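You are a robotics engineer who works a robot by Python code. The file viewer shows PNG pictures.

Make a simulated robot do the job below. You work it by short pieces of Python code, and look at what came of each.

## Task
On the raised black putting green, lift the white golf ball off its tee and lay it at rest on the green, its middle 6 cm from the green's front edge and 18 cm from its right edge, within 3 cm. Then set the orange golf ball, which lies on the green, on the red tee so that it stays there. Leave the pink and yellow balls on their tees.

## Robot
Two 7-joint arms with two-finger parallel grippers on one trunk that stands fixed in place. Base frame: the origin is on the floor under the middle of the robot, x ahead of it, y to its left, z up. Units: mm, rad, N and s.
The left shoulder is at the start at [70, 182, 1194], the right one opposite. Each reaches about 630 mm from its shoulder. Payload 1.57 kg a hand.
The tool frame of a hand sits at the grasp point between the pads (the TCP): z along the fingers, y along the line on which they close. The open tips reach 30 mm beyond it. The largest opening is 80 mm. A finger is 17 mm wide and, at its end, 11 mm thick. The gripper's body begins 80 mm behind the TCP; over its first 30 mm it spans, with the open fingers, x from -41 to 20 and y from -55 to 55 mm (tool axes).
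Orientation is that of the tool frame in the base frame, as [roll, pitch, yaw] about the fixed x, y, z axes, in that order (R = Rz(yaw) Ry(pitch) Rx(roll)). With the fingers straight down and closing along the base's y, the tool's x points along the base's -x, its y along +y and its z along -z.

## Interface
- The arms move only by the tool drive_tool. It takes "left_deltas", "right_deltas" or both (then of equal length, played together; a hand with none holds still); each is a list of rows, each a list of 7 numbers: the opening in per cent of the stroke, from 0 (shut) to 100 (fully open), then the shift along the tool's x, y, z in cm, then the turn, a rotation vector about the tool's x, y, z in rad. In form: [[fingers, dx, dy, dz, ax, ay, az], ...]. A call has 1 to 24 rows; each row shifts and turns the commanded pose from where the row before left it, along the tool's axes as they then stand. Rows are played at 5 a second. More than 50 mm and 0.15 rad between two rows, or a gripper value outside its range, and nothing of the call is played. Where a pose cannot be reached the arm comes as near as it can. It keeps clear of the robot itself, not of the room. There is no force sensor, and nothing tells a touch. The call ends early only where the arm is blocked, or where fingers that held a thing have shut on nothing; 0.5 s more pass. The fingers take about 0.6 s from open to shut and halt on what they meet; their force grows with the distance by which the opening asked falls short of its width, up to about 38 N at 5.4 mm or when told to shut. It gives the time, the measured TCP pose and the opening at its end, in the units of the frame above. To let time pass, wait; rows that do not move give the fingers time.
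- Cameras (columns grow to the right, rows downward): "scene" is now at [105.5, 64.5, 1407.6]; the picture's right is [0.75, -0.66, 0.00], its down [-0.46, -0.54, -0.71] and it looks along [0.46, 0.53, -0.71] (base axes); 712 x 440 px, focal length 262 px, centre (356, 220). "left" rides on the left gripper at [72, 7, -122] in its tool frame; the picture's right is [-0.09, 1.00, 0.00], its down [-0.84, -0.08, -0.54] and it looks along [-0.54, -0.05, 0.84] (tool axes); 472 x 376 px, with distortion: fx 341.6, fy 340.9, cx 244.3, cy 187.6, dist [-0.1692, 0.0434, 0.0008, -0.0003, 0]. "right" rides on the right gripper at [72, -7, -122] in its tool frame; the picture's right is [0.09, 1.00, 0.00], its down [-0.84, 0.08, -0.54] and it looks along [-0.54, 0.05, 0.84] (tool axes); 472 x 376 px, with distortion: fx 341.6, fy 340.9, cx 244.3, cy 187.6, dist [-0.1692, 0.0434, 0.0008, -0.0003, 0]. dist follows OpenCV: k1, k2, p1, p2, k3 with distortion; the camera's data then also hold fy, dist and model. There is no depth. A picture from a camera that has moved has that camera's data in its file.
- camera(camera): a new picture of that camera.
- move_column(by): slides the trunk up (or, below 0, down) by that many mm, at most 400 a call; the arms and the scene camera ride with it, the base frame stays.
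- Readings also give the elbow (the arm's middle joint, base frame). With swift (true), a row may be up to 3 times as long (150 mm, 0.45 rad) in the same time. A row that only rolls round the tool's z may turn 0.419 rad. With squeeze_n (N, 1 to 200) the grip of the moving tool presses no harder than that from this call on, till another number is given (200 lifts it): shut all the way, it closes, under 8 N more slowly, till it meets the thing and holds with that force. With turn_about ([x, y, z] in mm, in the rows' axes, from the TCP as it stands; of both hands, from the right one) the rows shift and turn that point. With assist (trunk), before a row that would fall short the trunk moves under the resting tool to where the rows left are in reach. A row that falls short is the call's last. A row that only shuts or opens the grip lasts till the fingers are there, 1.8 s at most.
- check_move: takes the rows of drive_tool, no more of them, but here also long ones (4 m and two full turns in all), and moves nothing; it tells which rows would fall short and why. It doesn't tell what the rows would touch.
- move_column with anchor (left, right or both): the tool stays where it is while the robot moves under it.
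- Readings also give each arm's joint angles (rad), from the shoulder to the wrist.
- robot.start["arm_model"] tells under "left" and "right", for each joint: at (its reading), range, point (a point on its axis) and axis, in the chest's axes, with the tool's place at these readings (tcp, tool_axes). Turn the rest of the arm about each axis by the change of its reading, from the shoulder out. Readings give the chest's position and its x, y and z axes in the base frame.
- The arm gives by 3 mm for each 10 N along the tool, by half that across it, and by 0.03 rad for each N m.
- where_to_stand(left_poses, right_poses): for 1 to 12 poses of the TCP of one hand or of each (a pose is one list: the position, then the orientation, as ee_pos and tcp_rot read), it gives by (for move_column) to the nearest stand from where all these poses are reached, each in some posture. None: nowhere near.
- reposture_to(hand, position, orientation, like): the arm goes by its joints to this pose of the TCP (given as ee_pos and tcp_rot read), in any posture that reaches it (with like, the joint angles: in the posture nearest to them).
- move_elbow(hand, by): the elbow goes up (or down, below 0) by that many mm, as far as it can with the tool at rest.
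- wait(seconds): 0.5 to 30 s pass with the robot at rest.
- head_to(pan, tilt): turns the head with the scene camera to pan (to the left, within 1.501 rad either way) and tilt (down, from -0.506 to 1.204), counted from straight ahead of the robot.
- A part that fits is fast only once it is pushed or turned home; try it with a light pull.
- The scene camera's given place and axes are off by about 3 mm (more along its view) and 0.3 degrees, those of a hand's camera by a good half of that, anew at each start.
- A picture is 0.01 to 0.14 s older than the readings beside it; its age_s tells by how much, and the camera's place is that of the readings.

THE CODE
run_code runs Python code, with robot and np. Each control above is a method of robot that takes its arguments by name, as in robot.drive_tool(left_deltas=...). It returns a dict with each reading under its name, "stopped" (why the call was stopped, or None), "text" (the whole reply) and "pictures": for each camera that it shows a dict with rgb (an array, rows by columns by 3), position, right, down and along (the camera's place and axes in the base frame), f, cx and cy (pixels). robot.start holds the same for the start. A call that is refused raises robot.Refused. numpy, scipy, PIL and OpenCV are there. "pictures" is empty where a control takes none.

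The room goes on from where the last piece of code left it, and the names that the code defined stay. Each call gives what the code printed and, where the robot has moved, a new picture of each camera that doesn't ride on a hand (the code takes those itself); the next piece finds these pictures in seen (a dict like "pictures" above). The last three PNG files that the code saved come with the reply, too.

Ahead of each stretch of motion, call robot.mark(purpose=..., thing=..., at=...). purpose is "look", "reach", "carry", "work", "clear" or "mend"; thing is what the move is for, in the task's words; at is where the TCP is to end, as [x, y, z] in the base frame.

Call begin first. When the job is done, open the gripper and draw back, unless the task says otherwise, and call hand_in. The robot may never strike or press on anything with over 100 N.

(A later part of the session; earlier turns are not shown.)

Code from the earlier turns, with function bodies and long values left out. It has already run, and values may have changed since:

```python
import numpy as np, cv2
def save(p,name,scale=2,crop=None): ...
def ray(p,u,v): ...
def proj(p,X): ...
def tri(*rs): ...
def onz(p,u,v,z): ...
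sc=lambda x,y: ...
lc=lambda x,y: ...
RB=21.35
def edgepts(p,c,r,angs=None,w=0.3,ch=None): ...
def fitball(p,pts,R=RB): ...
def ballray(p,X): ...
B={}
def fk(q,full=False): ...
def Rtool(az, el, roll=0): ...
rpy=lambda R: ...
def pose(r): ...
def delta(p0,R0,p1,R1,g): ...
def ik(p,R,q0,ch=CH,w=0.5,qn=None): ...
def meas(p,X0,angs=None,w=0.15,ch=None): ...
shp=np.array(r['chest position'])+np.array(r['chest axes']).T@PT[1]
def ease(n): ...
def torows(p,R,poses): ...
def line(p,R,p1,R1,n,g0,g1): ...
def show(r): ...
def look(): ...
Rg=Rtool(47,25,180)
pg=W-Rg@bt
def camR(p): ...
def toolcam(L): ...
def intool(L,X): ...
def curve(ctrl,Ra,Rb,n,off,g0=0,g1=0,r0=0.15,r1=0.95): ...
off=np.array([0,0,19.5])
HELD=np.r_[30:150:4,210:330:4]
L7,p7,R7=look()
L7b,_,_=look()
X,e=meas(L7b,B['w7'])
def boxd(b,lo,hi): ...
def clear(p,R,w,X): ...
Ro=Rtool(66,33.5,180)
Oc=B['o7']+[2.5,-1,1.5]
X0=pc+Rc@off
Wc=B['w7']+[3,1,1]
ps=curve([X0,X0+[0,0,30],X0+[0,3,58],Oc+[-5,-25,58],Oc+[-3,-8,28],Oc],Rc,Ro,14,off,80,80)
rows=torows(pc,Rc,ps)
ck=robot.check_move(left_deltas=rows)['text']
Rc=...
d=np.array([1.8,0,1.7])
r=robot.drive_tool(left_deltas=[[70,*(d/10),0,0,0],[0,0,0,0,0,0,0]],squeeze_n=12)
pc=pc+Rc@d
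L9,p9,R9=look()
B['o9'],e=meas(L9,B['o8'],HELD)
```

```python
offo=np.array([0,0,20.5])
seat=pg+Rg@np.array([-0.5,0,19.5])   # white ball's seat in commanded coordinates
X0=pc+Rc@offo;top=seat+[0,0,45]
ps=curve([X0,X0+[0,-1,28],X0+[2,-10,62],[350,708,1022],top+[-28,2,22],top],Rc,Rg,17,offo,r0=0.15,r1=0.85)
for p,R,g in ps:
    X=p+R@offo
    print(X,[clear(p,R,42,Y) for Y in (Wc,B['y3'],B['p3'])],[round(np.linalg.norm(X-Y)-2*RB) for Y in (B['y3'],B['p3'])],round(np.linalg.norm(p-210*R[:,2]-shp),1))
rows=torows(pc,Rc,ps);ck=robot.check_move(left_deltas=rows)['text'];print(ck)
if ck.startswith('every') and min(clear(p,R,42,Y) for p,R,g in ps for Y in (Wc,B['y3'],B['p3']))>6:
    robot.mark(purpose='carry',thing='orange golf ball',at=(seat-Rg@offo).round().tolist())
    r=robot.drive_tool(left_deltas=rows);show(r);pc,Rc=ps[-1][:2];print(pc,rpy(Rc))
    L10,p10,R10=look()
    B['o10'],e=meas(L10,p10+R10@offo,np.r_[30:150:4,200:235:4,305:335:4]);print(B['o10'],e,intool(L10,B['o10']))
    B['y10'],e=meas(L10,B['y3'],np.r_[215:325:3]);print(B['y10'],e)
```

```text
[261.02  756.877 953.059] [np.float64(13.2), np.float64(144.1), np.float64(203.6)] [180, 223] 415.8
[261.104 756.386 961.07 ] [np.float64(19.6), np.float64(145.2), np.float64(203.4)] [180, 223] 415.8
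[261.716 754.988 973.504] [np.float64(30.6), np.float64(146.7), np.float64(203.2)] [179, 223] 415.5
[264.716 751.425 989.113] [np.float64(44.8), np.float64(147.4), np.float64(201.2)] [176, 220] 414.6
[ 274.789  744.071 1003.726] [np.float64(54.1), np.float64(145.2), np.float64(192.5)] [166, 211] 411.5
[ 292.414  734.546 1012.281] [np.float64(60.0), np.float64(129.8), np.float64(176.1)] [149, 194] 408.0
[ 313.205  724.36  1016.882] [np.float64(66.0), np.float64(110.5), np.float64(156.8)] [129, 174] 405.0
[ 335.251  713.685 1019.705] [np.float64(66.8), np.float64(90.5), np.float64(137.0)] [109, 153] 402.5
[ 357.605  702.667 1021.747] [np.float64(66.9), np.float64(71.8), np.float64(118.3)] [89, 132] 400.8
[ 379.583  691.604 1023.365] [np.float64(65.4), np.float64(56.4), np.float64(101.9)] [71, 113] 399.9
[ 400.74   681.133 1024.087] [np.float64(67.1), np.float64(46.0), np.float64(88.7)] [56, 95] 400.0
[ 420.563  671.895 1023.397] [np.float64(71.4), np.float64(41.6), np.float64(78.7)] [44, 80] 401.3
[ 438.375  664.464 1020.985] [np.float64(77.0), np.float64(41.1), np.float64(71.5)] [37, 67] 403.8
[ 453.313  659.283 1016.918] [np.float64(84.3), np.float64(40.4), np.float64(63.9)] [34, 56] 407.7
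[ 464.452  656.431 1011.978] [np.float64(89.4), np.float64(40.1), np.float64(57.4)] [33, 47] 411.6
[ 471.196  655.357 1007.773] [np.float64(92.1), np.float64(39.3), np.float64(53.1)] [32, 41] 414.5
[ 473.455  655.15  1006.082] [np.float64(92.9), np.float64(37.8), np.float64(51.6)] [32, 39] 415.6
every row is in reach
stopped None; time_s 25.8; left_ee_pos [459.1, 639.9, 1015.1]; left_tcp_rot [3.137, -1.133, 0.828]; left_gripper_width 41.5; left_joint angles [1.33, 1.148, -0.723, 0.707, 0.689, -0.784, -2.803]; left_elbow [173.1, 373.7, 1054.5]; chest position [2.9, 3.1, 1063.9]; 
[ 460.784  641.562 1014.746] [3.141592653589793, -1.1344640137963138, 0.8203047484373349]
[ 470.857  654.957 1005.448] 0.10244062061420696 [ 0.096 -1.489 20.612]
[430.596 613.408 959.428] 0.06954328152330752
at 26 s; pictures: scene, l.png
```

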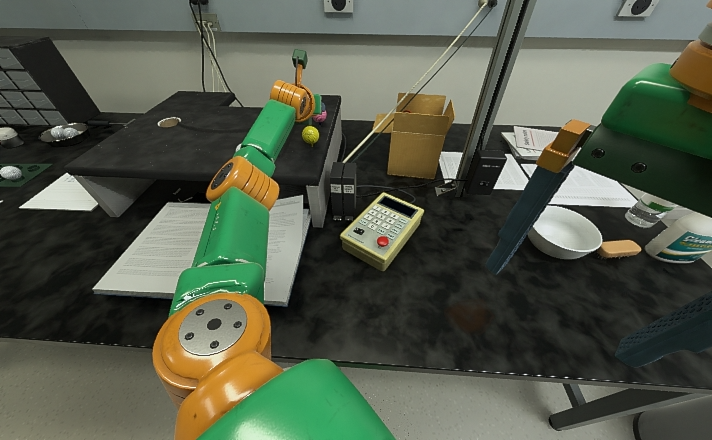

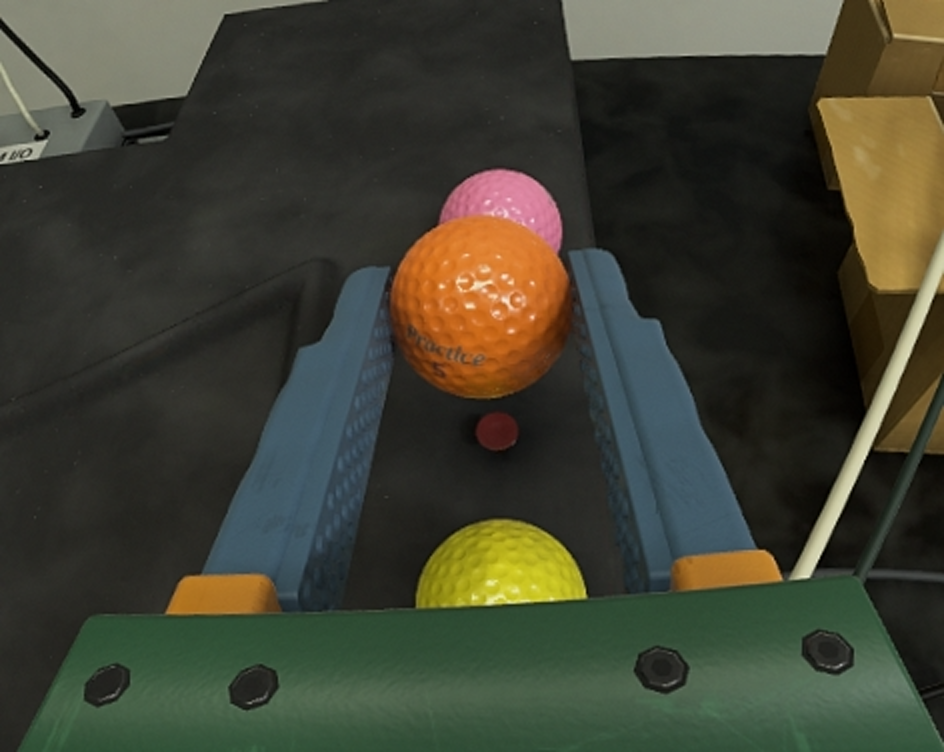

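```python
im=L10['rgb'].astype(float);red=im[...,0]-(im[...,1]+im[...,2])/2
m=np.zeros(red.shape,bool);m[202:230,232:264]=red[202:230,232:264]>22
ys,xs=np.nonzero(m);print(xs.mean(),ys.mean(),xs.min(),xs.max(),ys.min(),ys.max())
for z in (938.5,939.3,940): print(onz(L10,xs.mean(),ys.mean(),z))
print('via yellow',B['y10']+B['w3']-B['y3'])
B['p10'],e=meas(L10,B['p3'],np.r_[195:375:3]);print('via pink',B['p10']+B['w3']-B['p3'],e)
print('held',B['o10'])
save((255*(L10['rgb']/255.)**0.55).astype(np.uint8),'l.png',16,(220,190,280,240))
```

```text
248.06289308176102 215.05974842767296 238 258 206 224
[471.437 657.404 938.5  ]
[471.183 657.071 939.3  ]
[470.961 656.779 940.   ]
via yellow [471.513 657.089 959.828]
via pink [471.975 657.93  958.833] 0.07568379304440323
held [ 470.857  654.957 1005.448]
at 26 s; pictures: l.png
```

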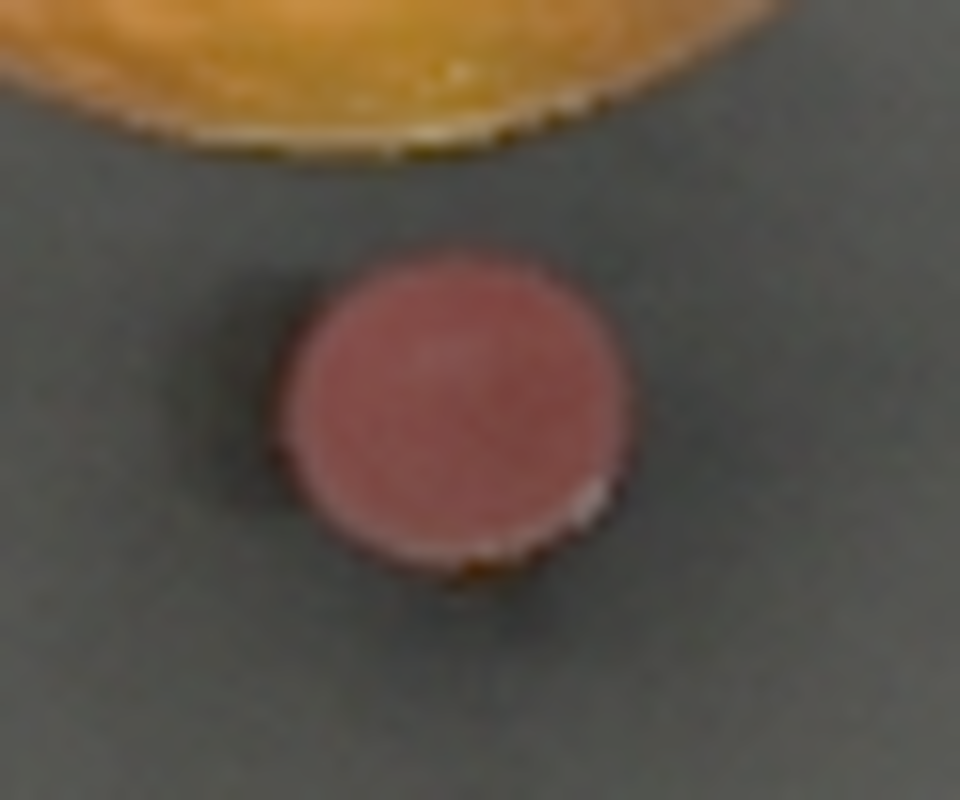

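```python
pd=pc+np.array([0.3,1.8,-42.5])
robot.mark(purpose='carry',thing='orange golf ball',at=(pd-[0,0,3]).round().tolist())
r=robot.drive_tool(left_deltas=torows(pc,Rc,line(pc,Rc,pd,Rc,7,0,0)));show(r);pc=pd
def check_seat():
    L,p,R=look()
    o,e=meas(L,p+R@offo,np.r_[30:150:4,200:250:4,295:335:4]);print('held',o,e,intool(L,o))
    y,e=meas(L,B['y3'],np.r_[200:340:3]);print('y',y,e,intool(L,y),'need',y+B['w3']-B['y3']-o)
    k,e=meas(L,B['p3'],np.r_[130:410:5]);print('p',k,e,intool(L,k),'need',k+B['w3']-B['p3']-o)
    return L,o,y,k
L11,o,y,k=check_seat()
```

```text
stopped None; time_s 27.6; left_ee_pos [460.6, 642.0, 970.6]; left_tcp_rot [3.135, -1.132, 0.829]; left_gripper_width 41.5; left_joint angles [1.15, 1.166, -0.721, 0.721, 0.71, -0.656, -2.697]; left_elbow [167.0, 376.2, 1039.1]; chest position [2.9, 3.2, 1063.9]; 
held [471.002 656.214 962.146] 0.07939034386852971 [ 0.042 -1.52  20.609]
y [431.211 612.496 958.763] 0.12217750665185552 [-28.234  -0.906 -31.413] need [ 1.127 -0.038 -2.983]
p [520.977 700.641 959.009] 0.09266622110335217 [25.573  4.812 82.165] need [ 1.19  -0.123 -3.225]
at 28 s; pictures: scene, l.png
```

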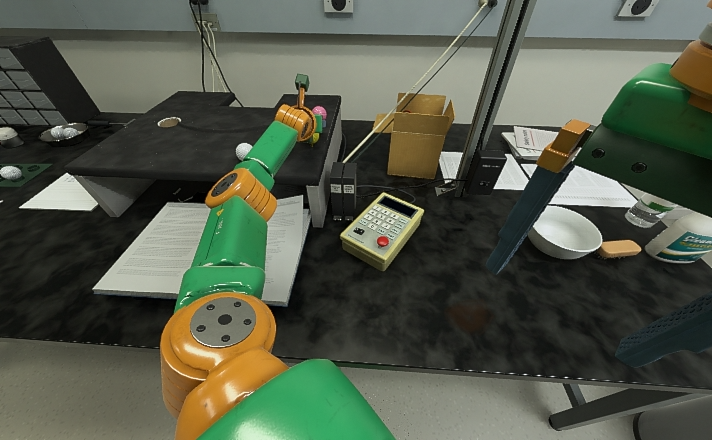

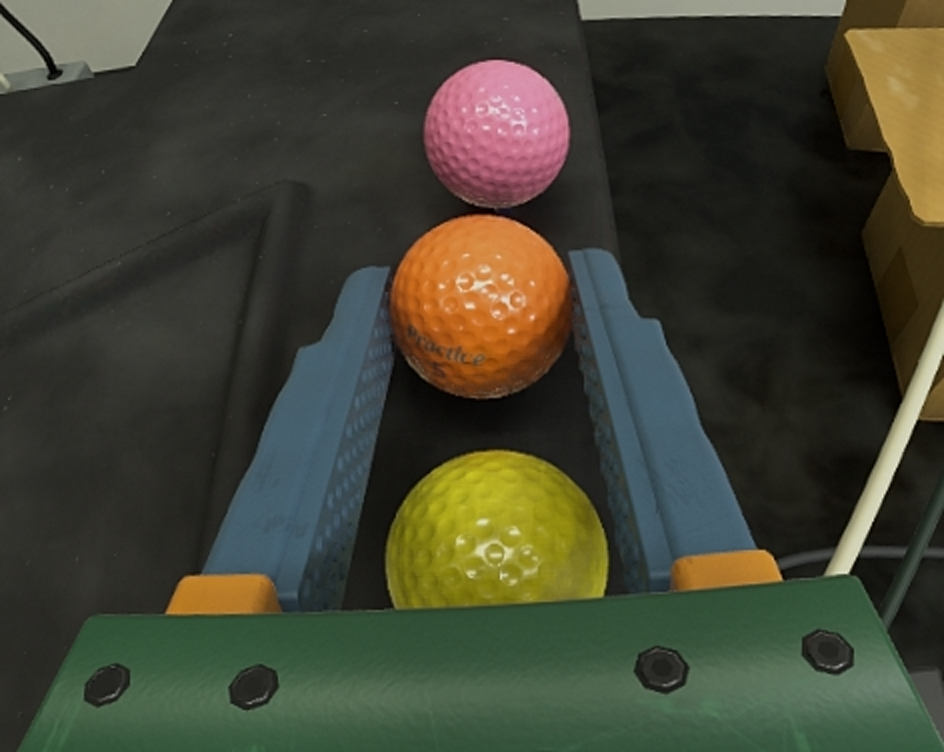

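```python
ps=[(pc+[0.9,-0.1,-1.2],Rc,0),(pc+[1.15,-0.1,-2.5],Rc,0),(pc+[1.15,-0.1,-3.1],Rc,0)]
r=robot.drive_tool(left_deltas=torows(pc,Rc,ps));show(r);pc=ps[-1][0]
L12,o,y,k=check_seat()
```

```text
stopped None; time_s 28.4; left_ee_pos [462.4, 641.2, 969.4]; left_tcp_rot [3.135, -1.131, 0.827]; left_gripper_width 41.5; left_joint angles [1.157, 1.152, -0.723, 0.698, 0.707, -0.648, -2.707]; left_elbow [171.5, 375.9, 1036.1]; chest position [2.9, 3.2, 1063.9]; 
held [472.561 656.049 960.03 ] 0.10157255091334572 [ 0.034 -1.528 20.609]
y [430.732 612.273 958.658] 0.10551426019741307 [-26.988  -2.446 -33.585] need [-0.912 -0.096 -0.973]
p [520.37  700.611 958.938] 0.06301684297878901 [26.795  3.235 80.057] need [-0.977  0.012 -1.181]
at 28 s; pictures: scene, l.png
```

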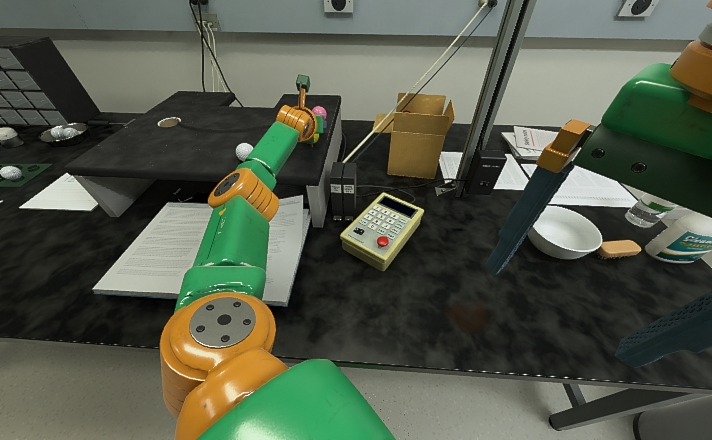

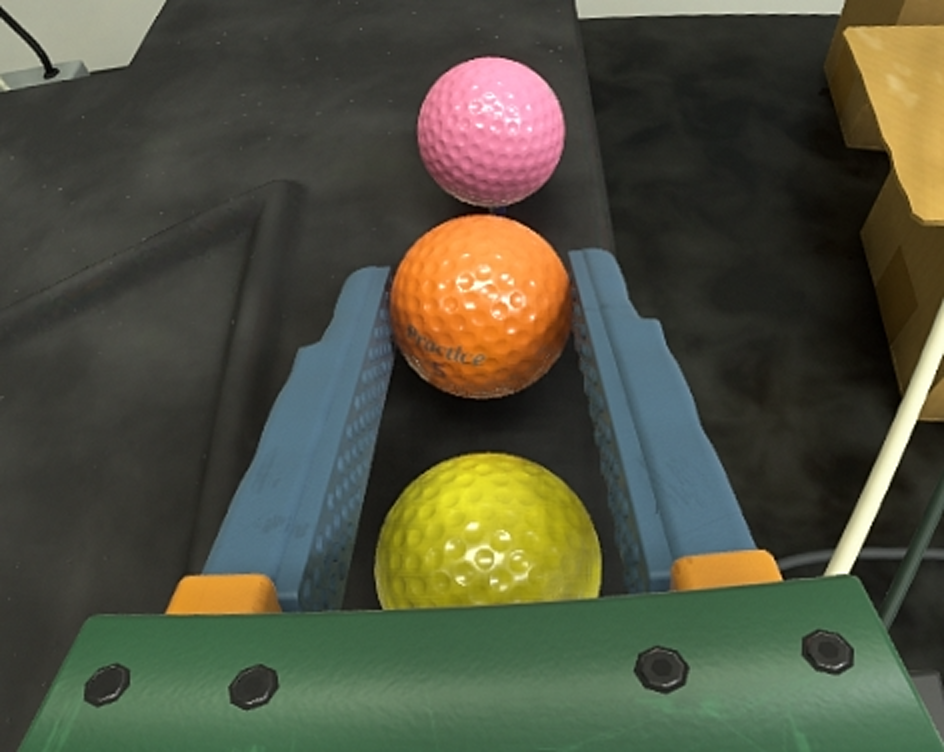

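```python
ps=[(pc+[-0.7,0,-1.1],Rc,0)]
r=robot.drive_tool(left_deltas=torows(pc,Rc,ps));show(r);pc=ps[-1][0]
L13,o,y,k=check_seat()
```

```text
stopped None; time_s 29.2; left_ee_pos [461.0, 640.4, 968.8]; left_tcp_rot [3.132, -1.135, 0.83]; left_gripper_width 41.5; left_joint angles [1.141, 1.161, -0.721, 0.712, 0.707, -0.642, -2.691]; left_elbow [168.9, 374.5, 1040.0]; chest position [2.7, 2.7, 1063.9]; 
held [472.298 657.273 959.999] 0.086080041666573 [ 0.011 -1.53  20.662]
y [431.786 613.585 959.855] 0.11125465441183714 [-25.37   -1.554 -33.24 ] need [ 0.405 -0.007  0.255]
p [521.415 702.017 960.187] 0.06405876474112149 [28.217  4.087 80.554] need [0.331 0.194 0.099]
at 29 s; pictures: scene, l.png
```

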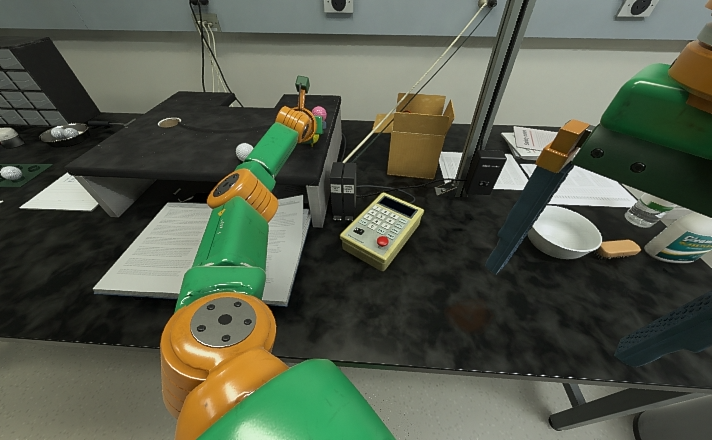

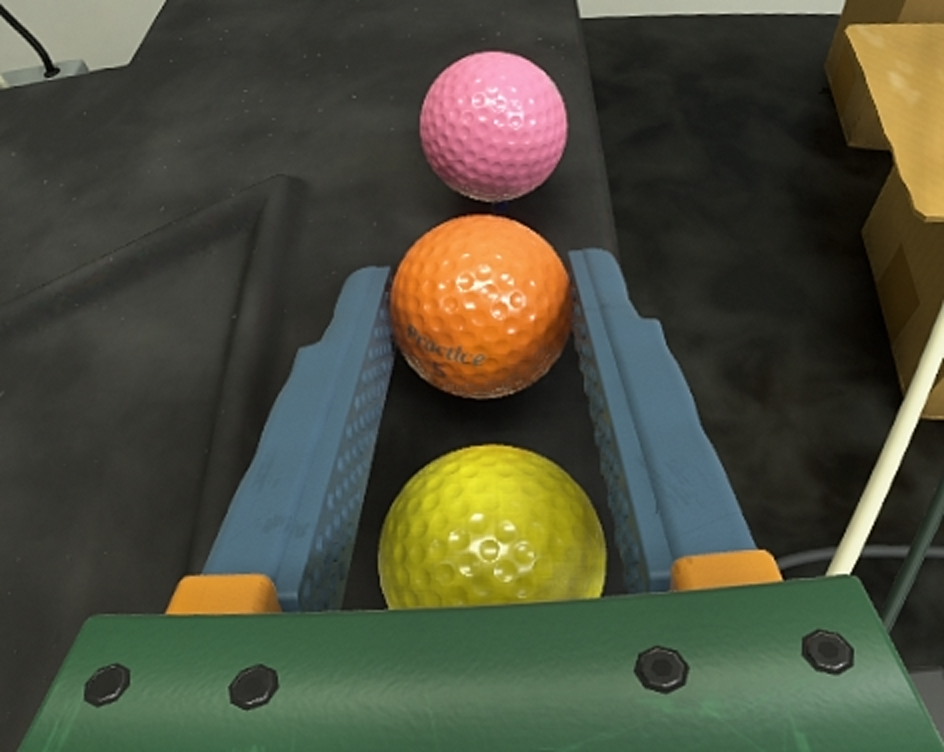

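```python
robot.mark(purpose='clear',thing='orange golf ball',at=pc.round().tolist())
r=robot.drive_tool(left_deltas=[[58,0,0,0,0,0,0],[85,0,0,0,0,0,0]]);show(r)
L14,o,y,k=check_seat()
```

```text
stopped None; time_s 29.9; left_ee_pos [462.4, 641.2, 966.2]; left_tcp_rot [3.135, -1.131, 0.829]; left_gripper_width 68.6; left_joint angles [1.141, 1.161, -0.721, 0.712, 0.709, -0.644, -2.693]; left_elbow [169.8, 376.6, 1038.6]; chest position [2.8, 2.9, 1063.9]; 
held [472.432 657.497 960.213] 0.07620262497767696 [ 0.963 -1.338 20.547]
y [431.475 613.646 960.135] 0.10813069351779286 [-24.644  -1.586 -33.716] need [-0.04  -0.171  0.321]
p [521.185 702.182 960.226] 0.09014647509062598 [29.007  4.063 80.192] need [-0.033  0.135 -0.076]
at 30 s; pictures: scene, l.png
```

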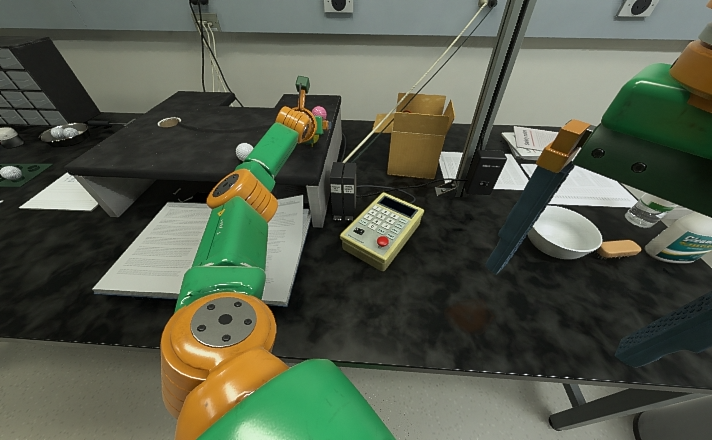

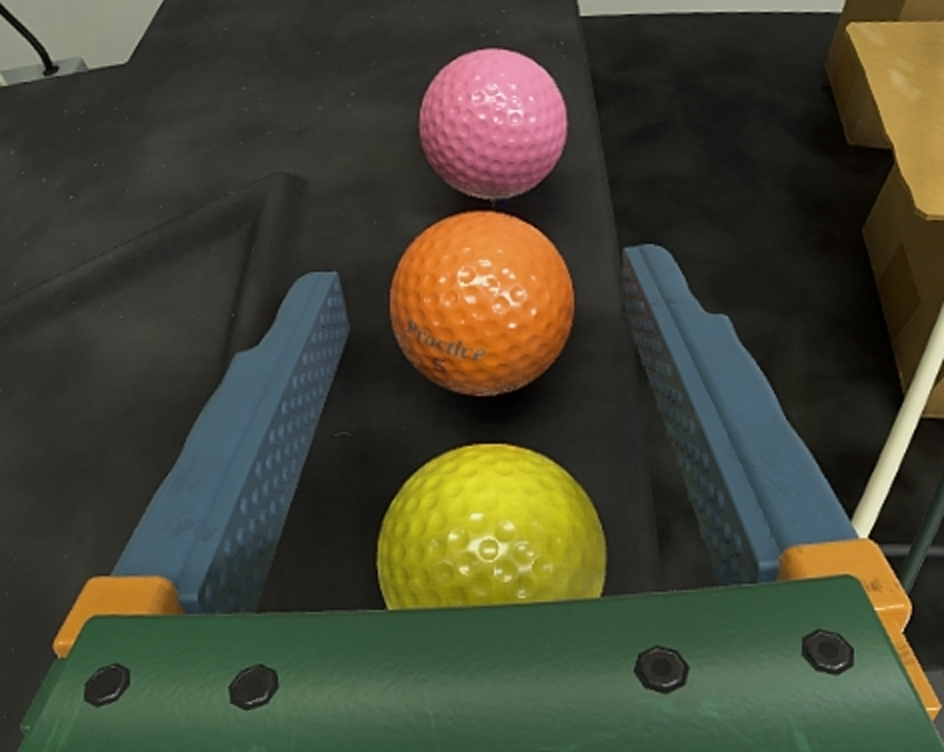

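```python
z0=np.zeros(3)
ps=curve([pc,pc+[-3,-3,40],pc+[-20,-22,95],pc+[-62,-66,140]],Rc,Rc,9,z0,85,100,r0=0,r1=0.4)
rows=torows(pc,Rc,ps);ck=robot.check_move(left_deltas=rows)['text'];print(ck,min(clear(p,R,g*.8,Y) for p,R,g in ps for Y in (o,y,k)))
if ck.startswith('every'):
    robot.mark(purpose='clear',thing='orange golf ball',at=ps[-1][0].round().tolist())
    r=robot.drive_tool(left_deltas=rows);show(r);pc=ps[-1][0]
    L15,p15,R15=look()
    for n,X in (('orange',o),('yellow',y),('pink',k)): print(n,meas(L15,X))
    S15=robot.camera(camera='scene')['pictures']['scene']
    save((255*(S15['rgb']/255.)**0.65).astype(np.uint8),'s2.png',7,(180,70,370,200))
```

```text
every row is in reach 11.4
stopped None; time_s 32.7; left_ee_pos [400.1, 575.9, 1107.4]; left_tcp_rot [3.141, -1.136, 0.827]; left_gripper_width 80.0; left_joint angles [1.375, 1.466, -0.695, 1.436, 0.752, -1.302, -2.564]; left_elbow [110.7, 398.3, 1074.8]; chest position [1.9, 1.3, 1065.0]; 
orange (array([471.816, 657.226, 959.765]), np.float64(0.06357211443099776))
yellow (array([431.07 , 613.684, 959.366]), np.float64(0.07431330337960751))
pink (array([520.656, 701.739, 959.804]), np.float64(0.062454842878963635))
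at 33 s; pictures: scene, l.png, s2.png
```

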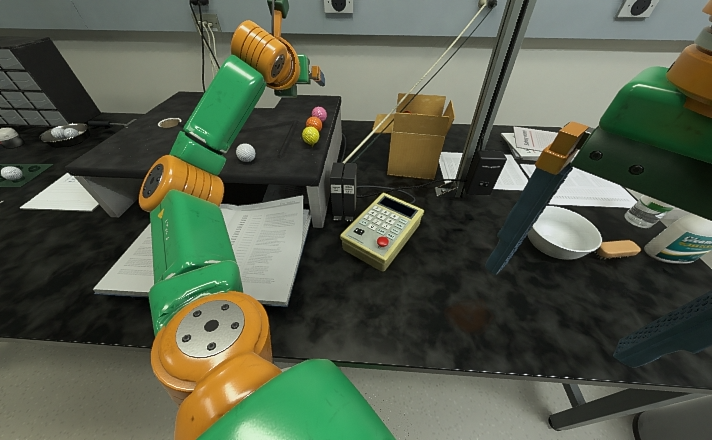

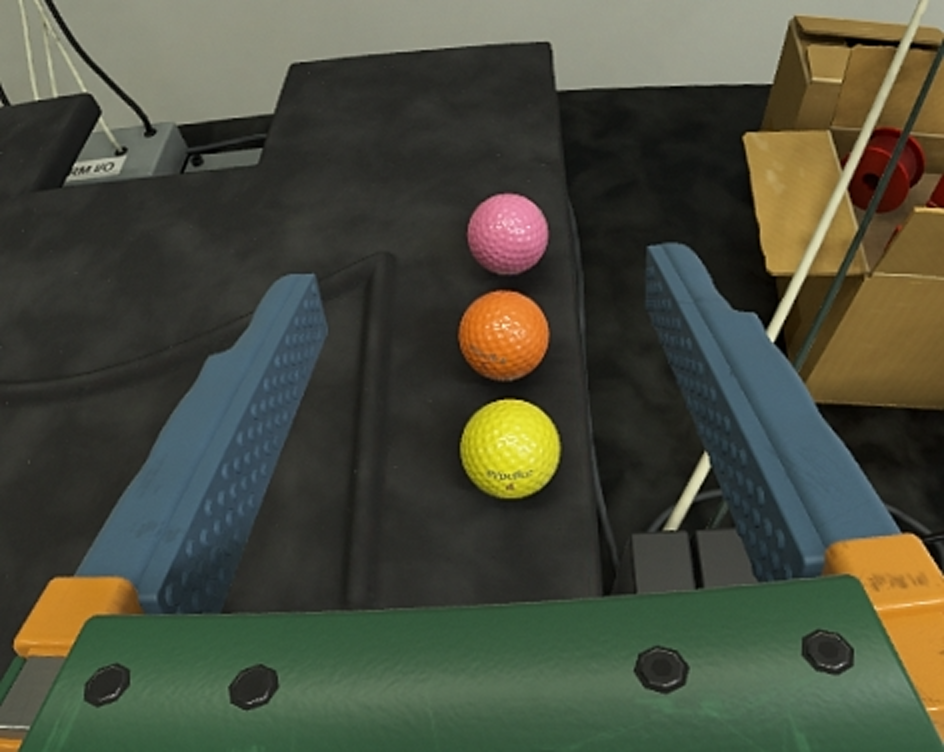

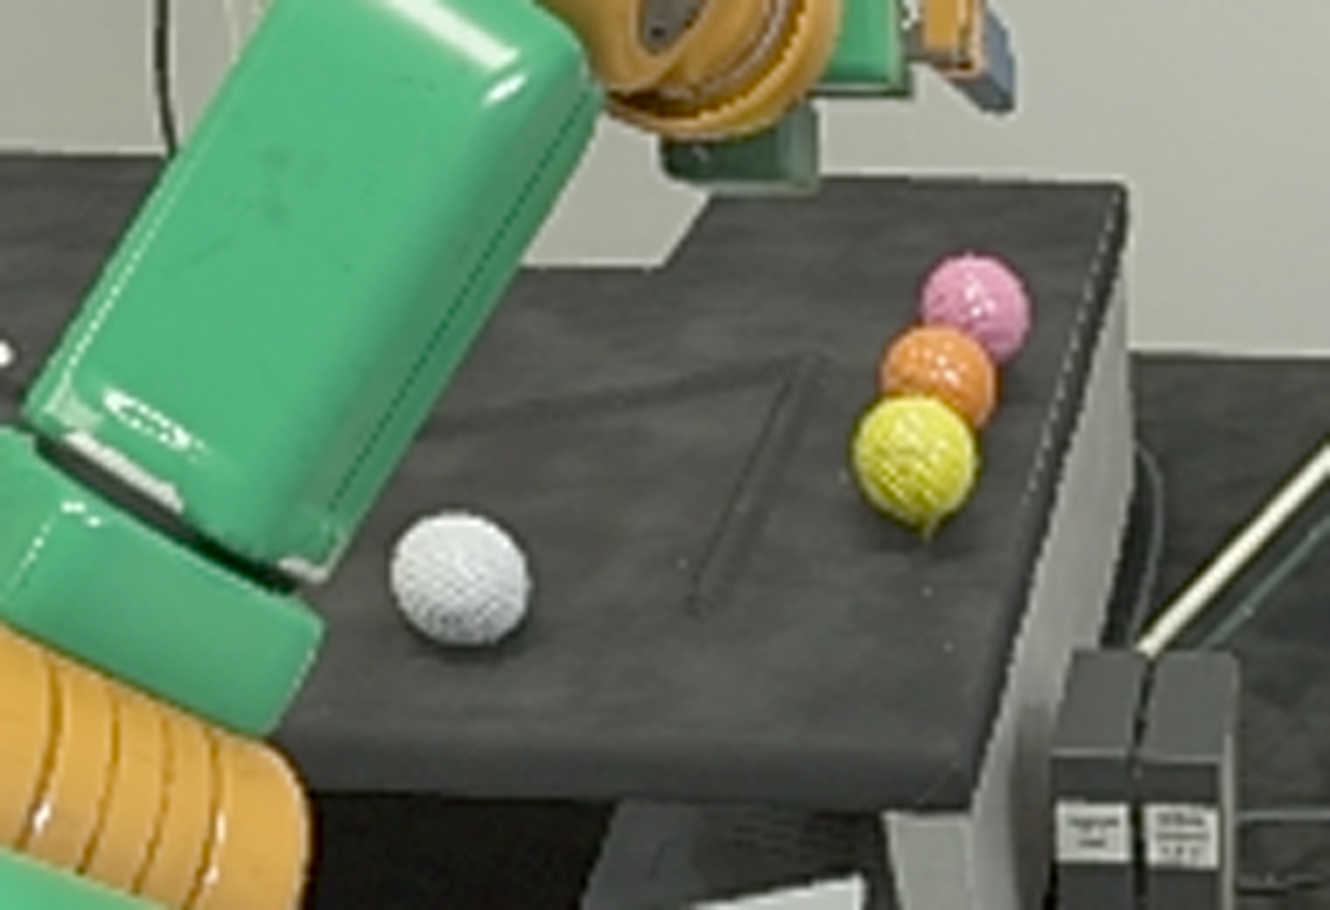

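```python
X,e=meas(S15,B['w7']);o_,d_=ballray(S15,X);X=o_+d_*(945.5-o_[2])/d_[2]
print(X,e,'front',(X[0]+X[1]-847.5)/2**.5,'right',(X[1]-X[0]-130)/2**.5)
```

```text
[272.601 661.852 945.5  ] 0.08237734147608089 front 61.48529419748341 right 183.3177165527667
at 33 s; pictures: none, as the robot has not moved
```

Request:
hand_in()

```text
Handed in.
```

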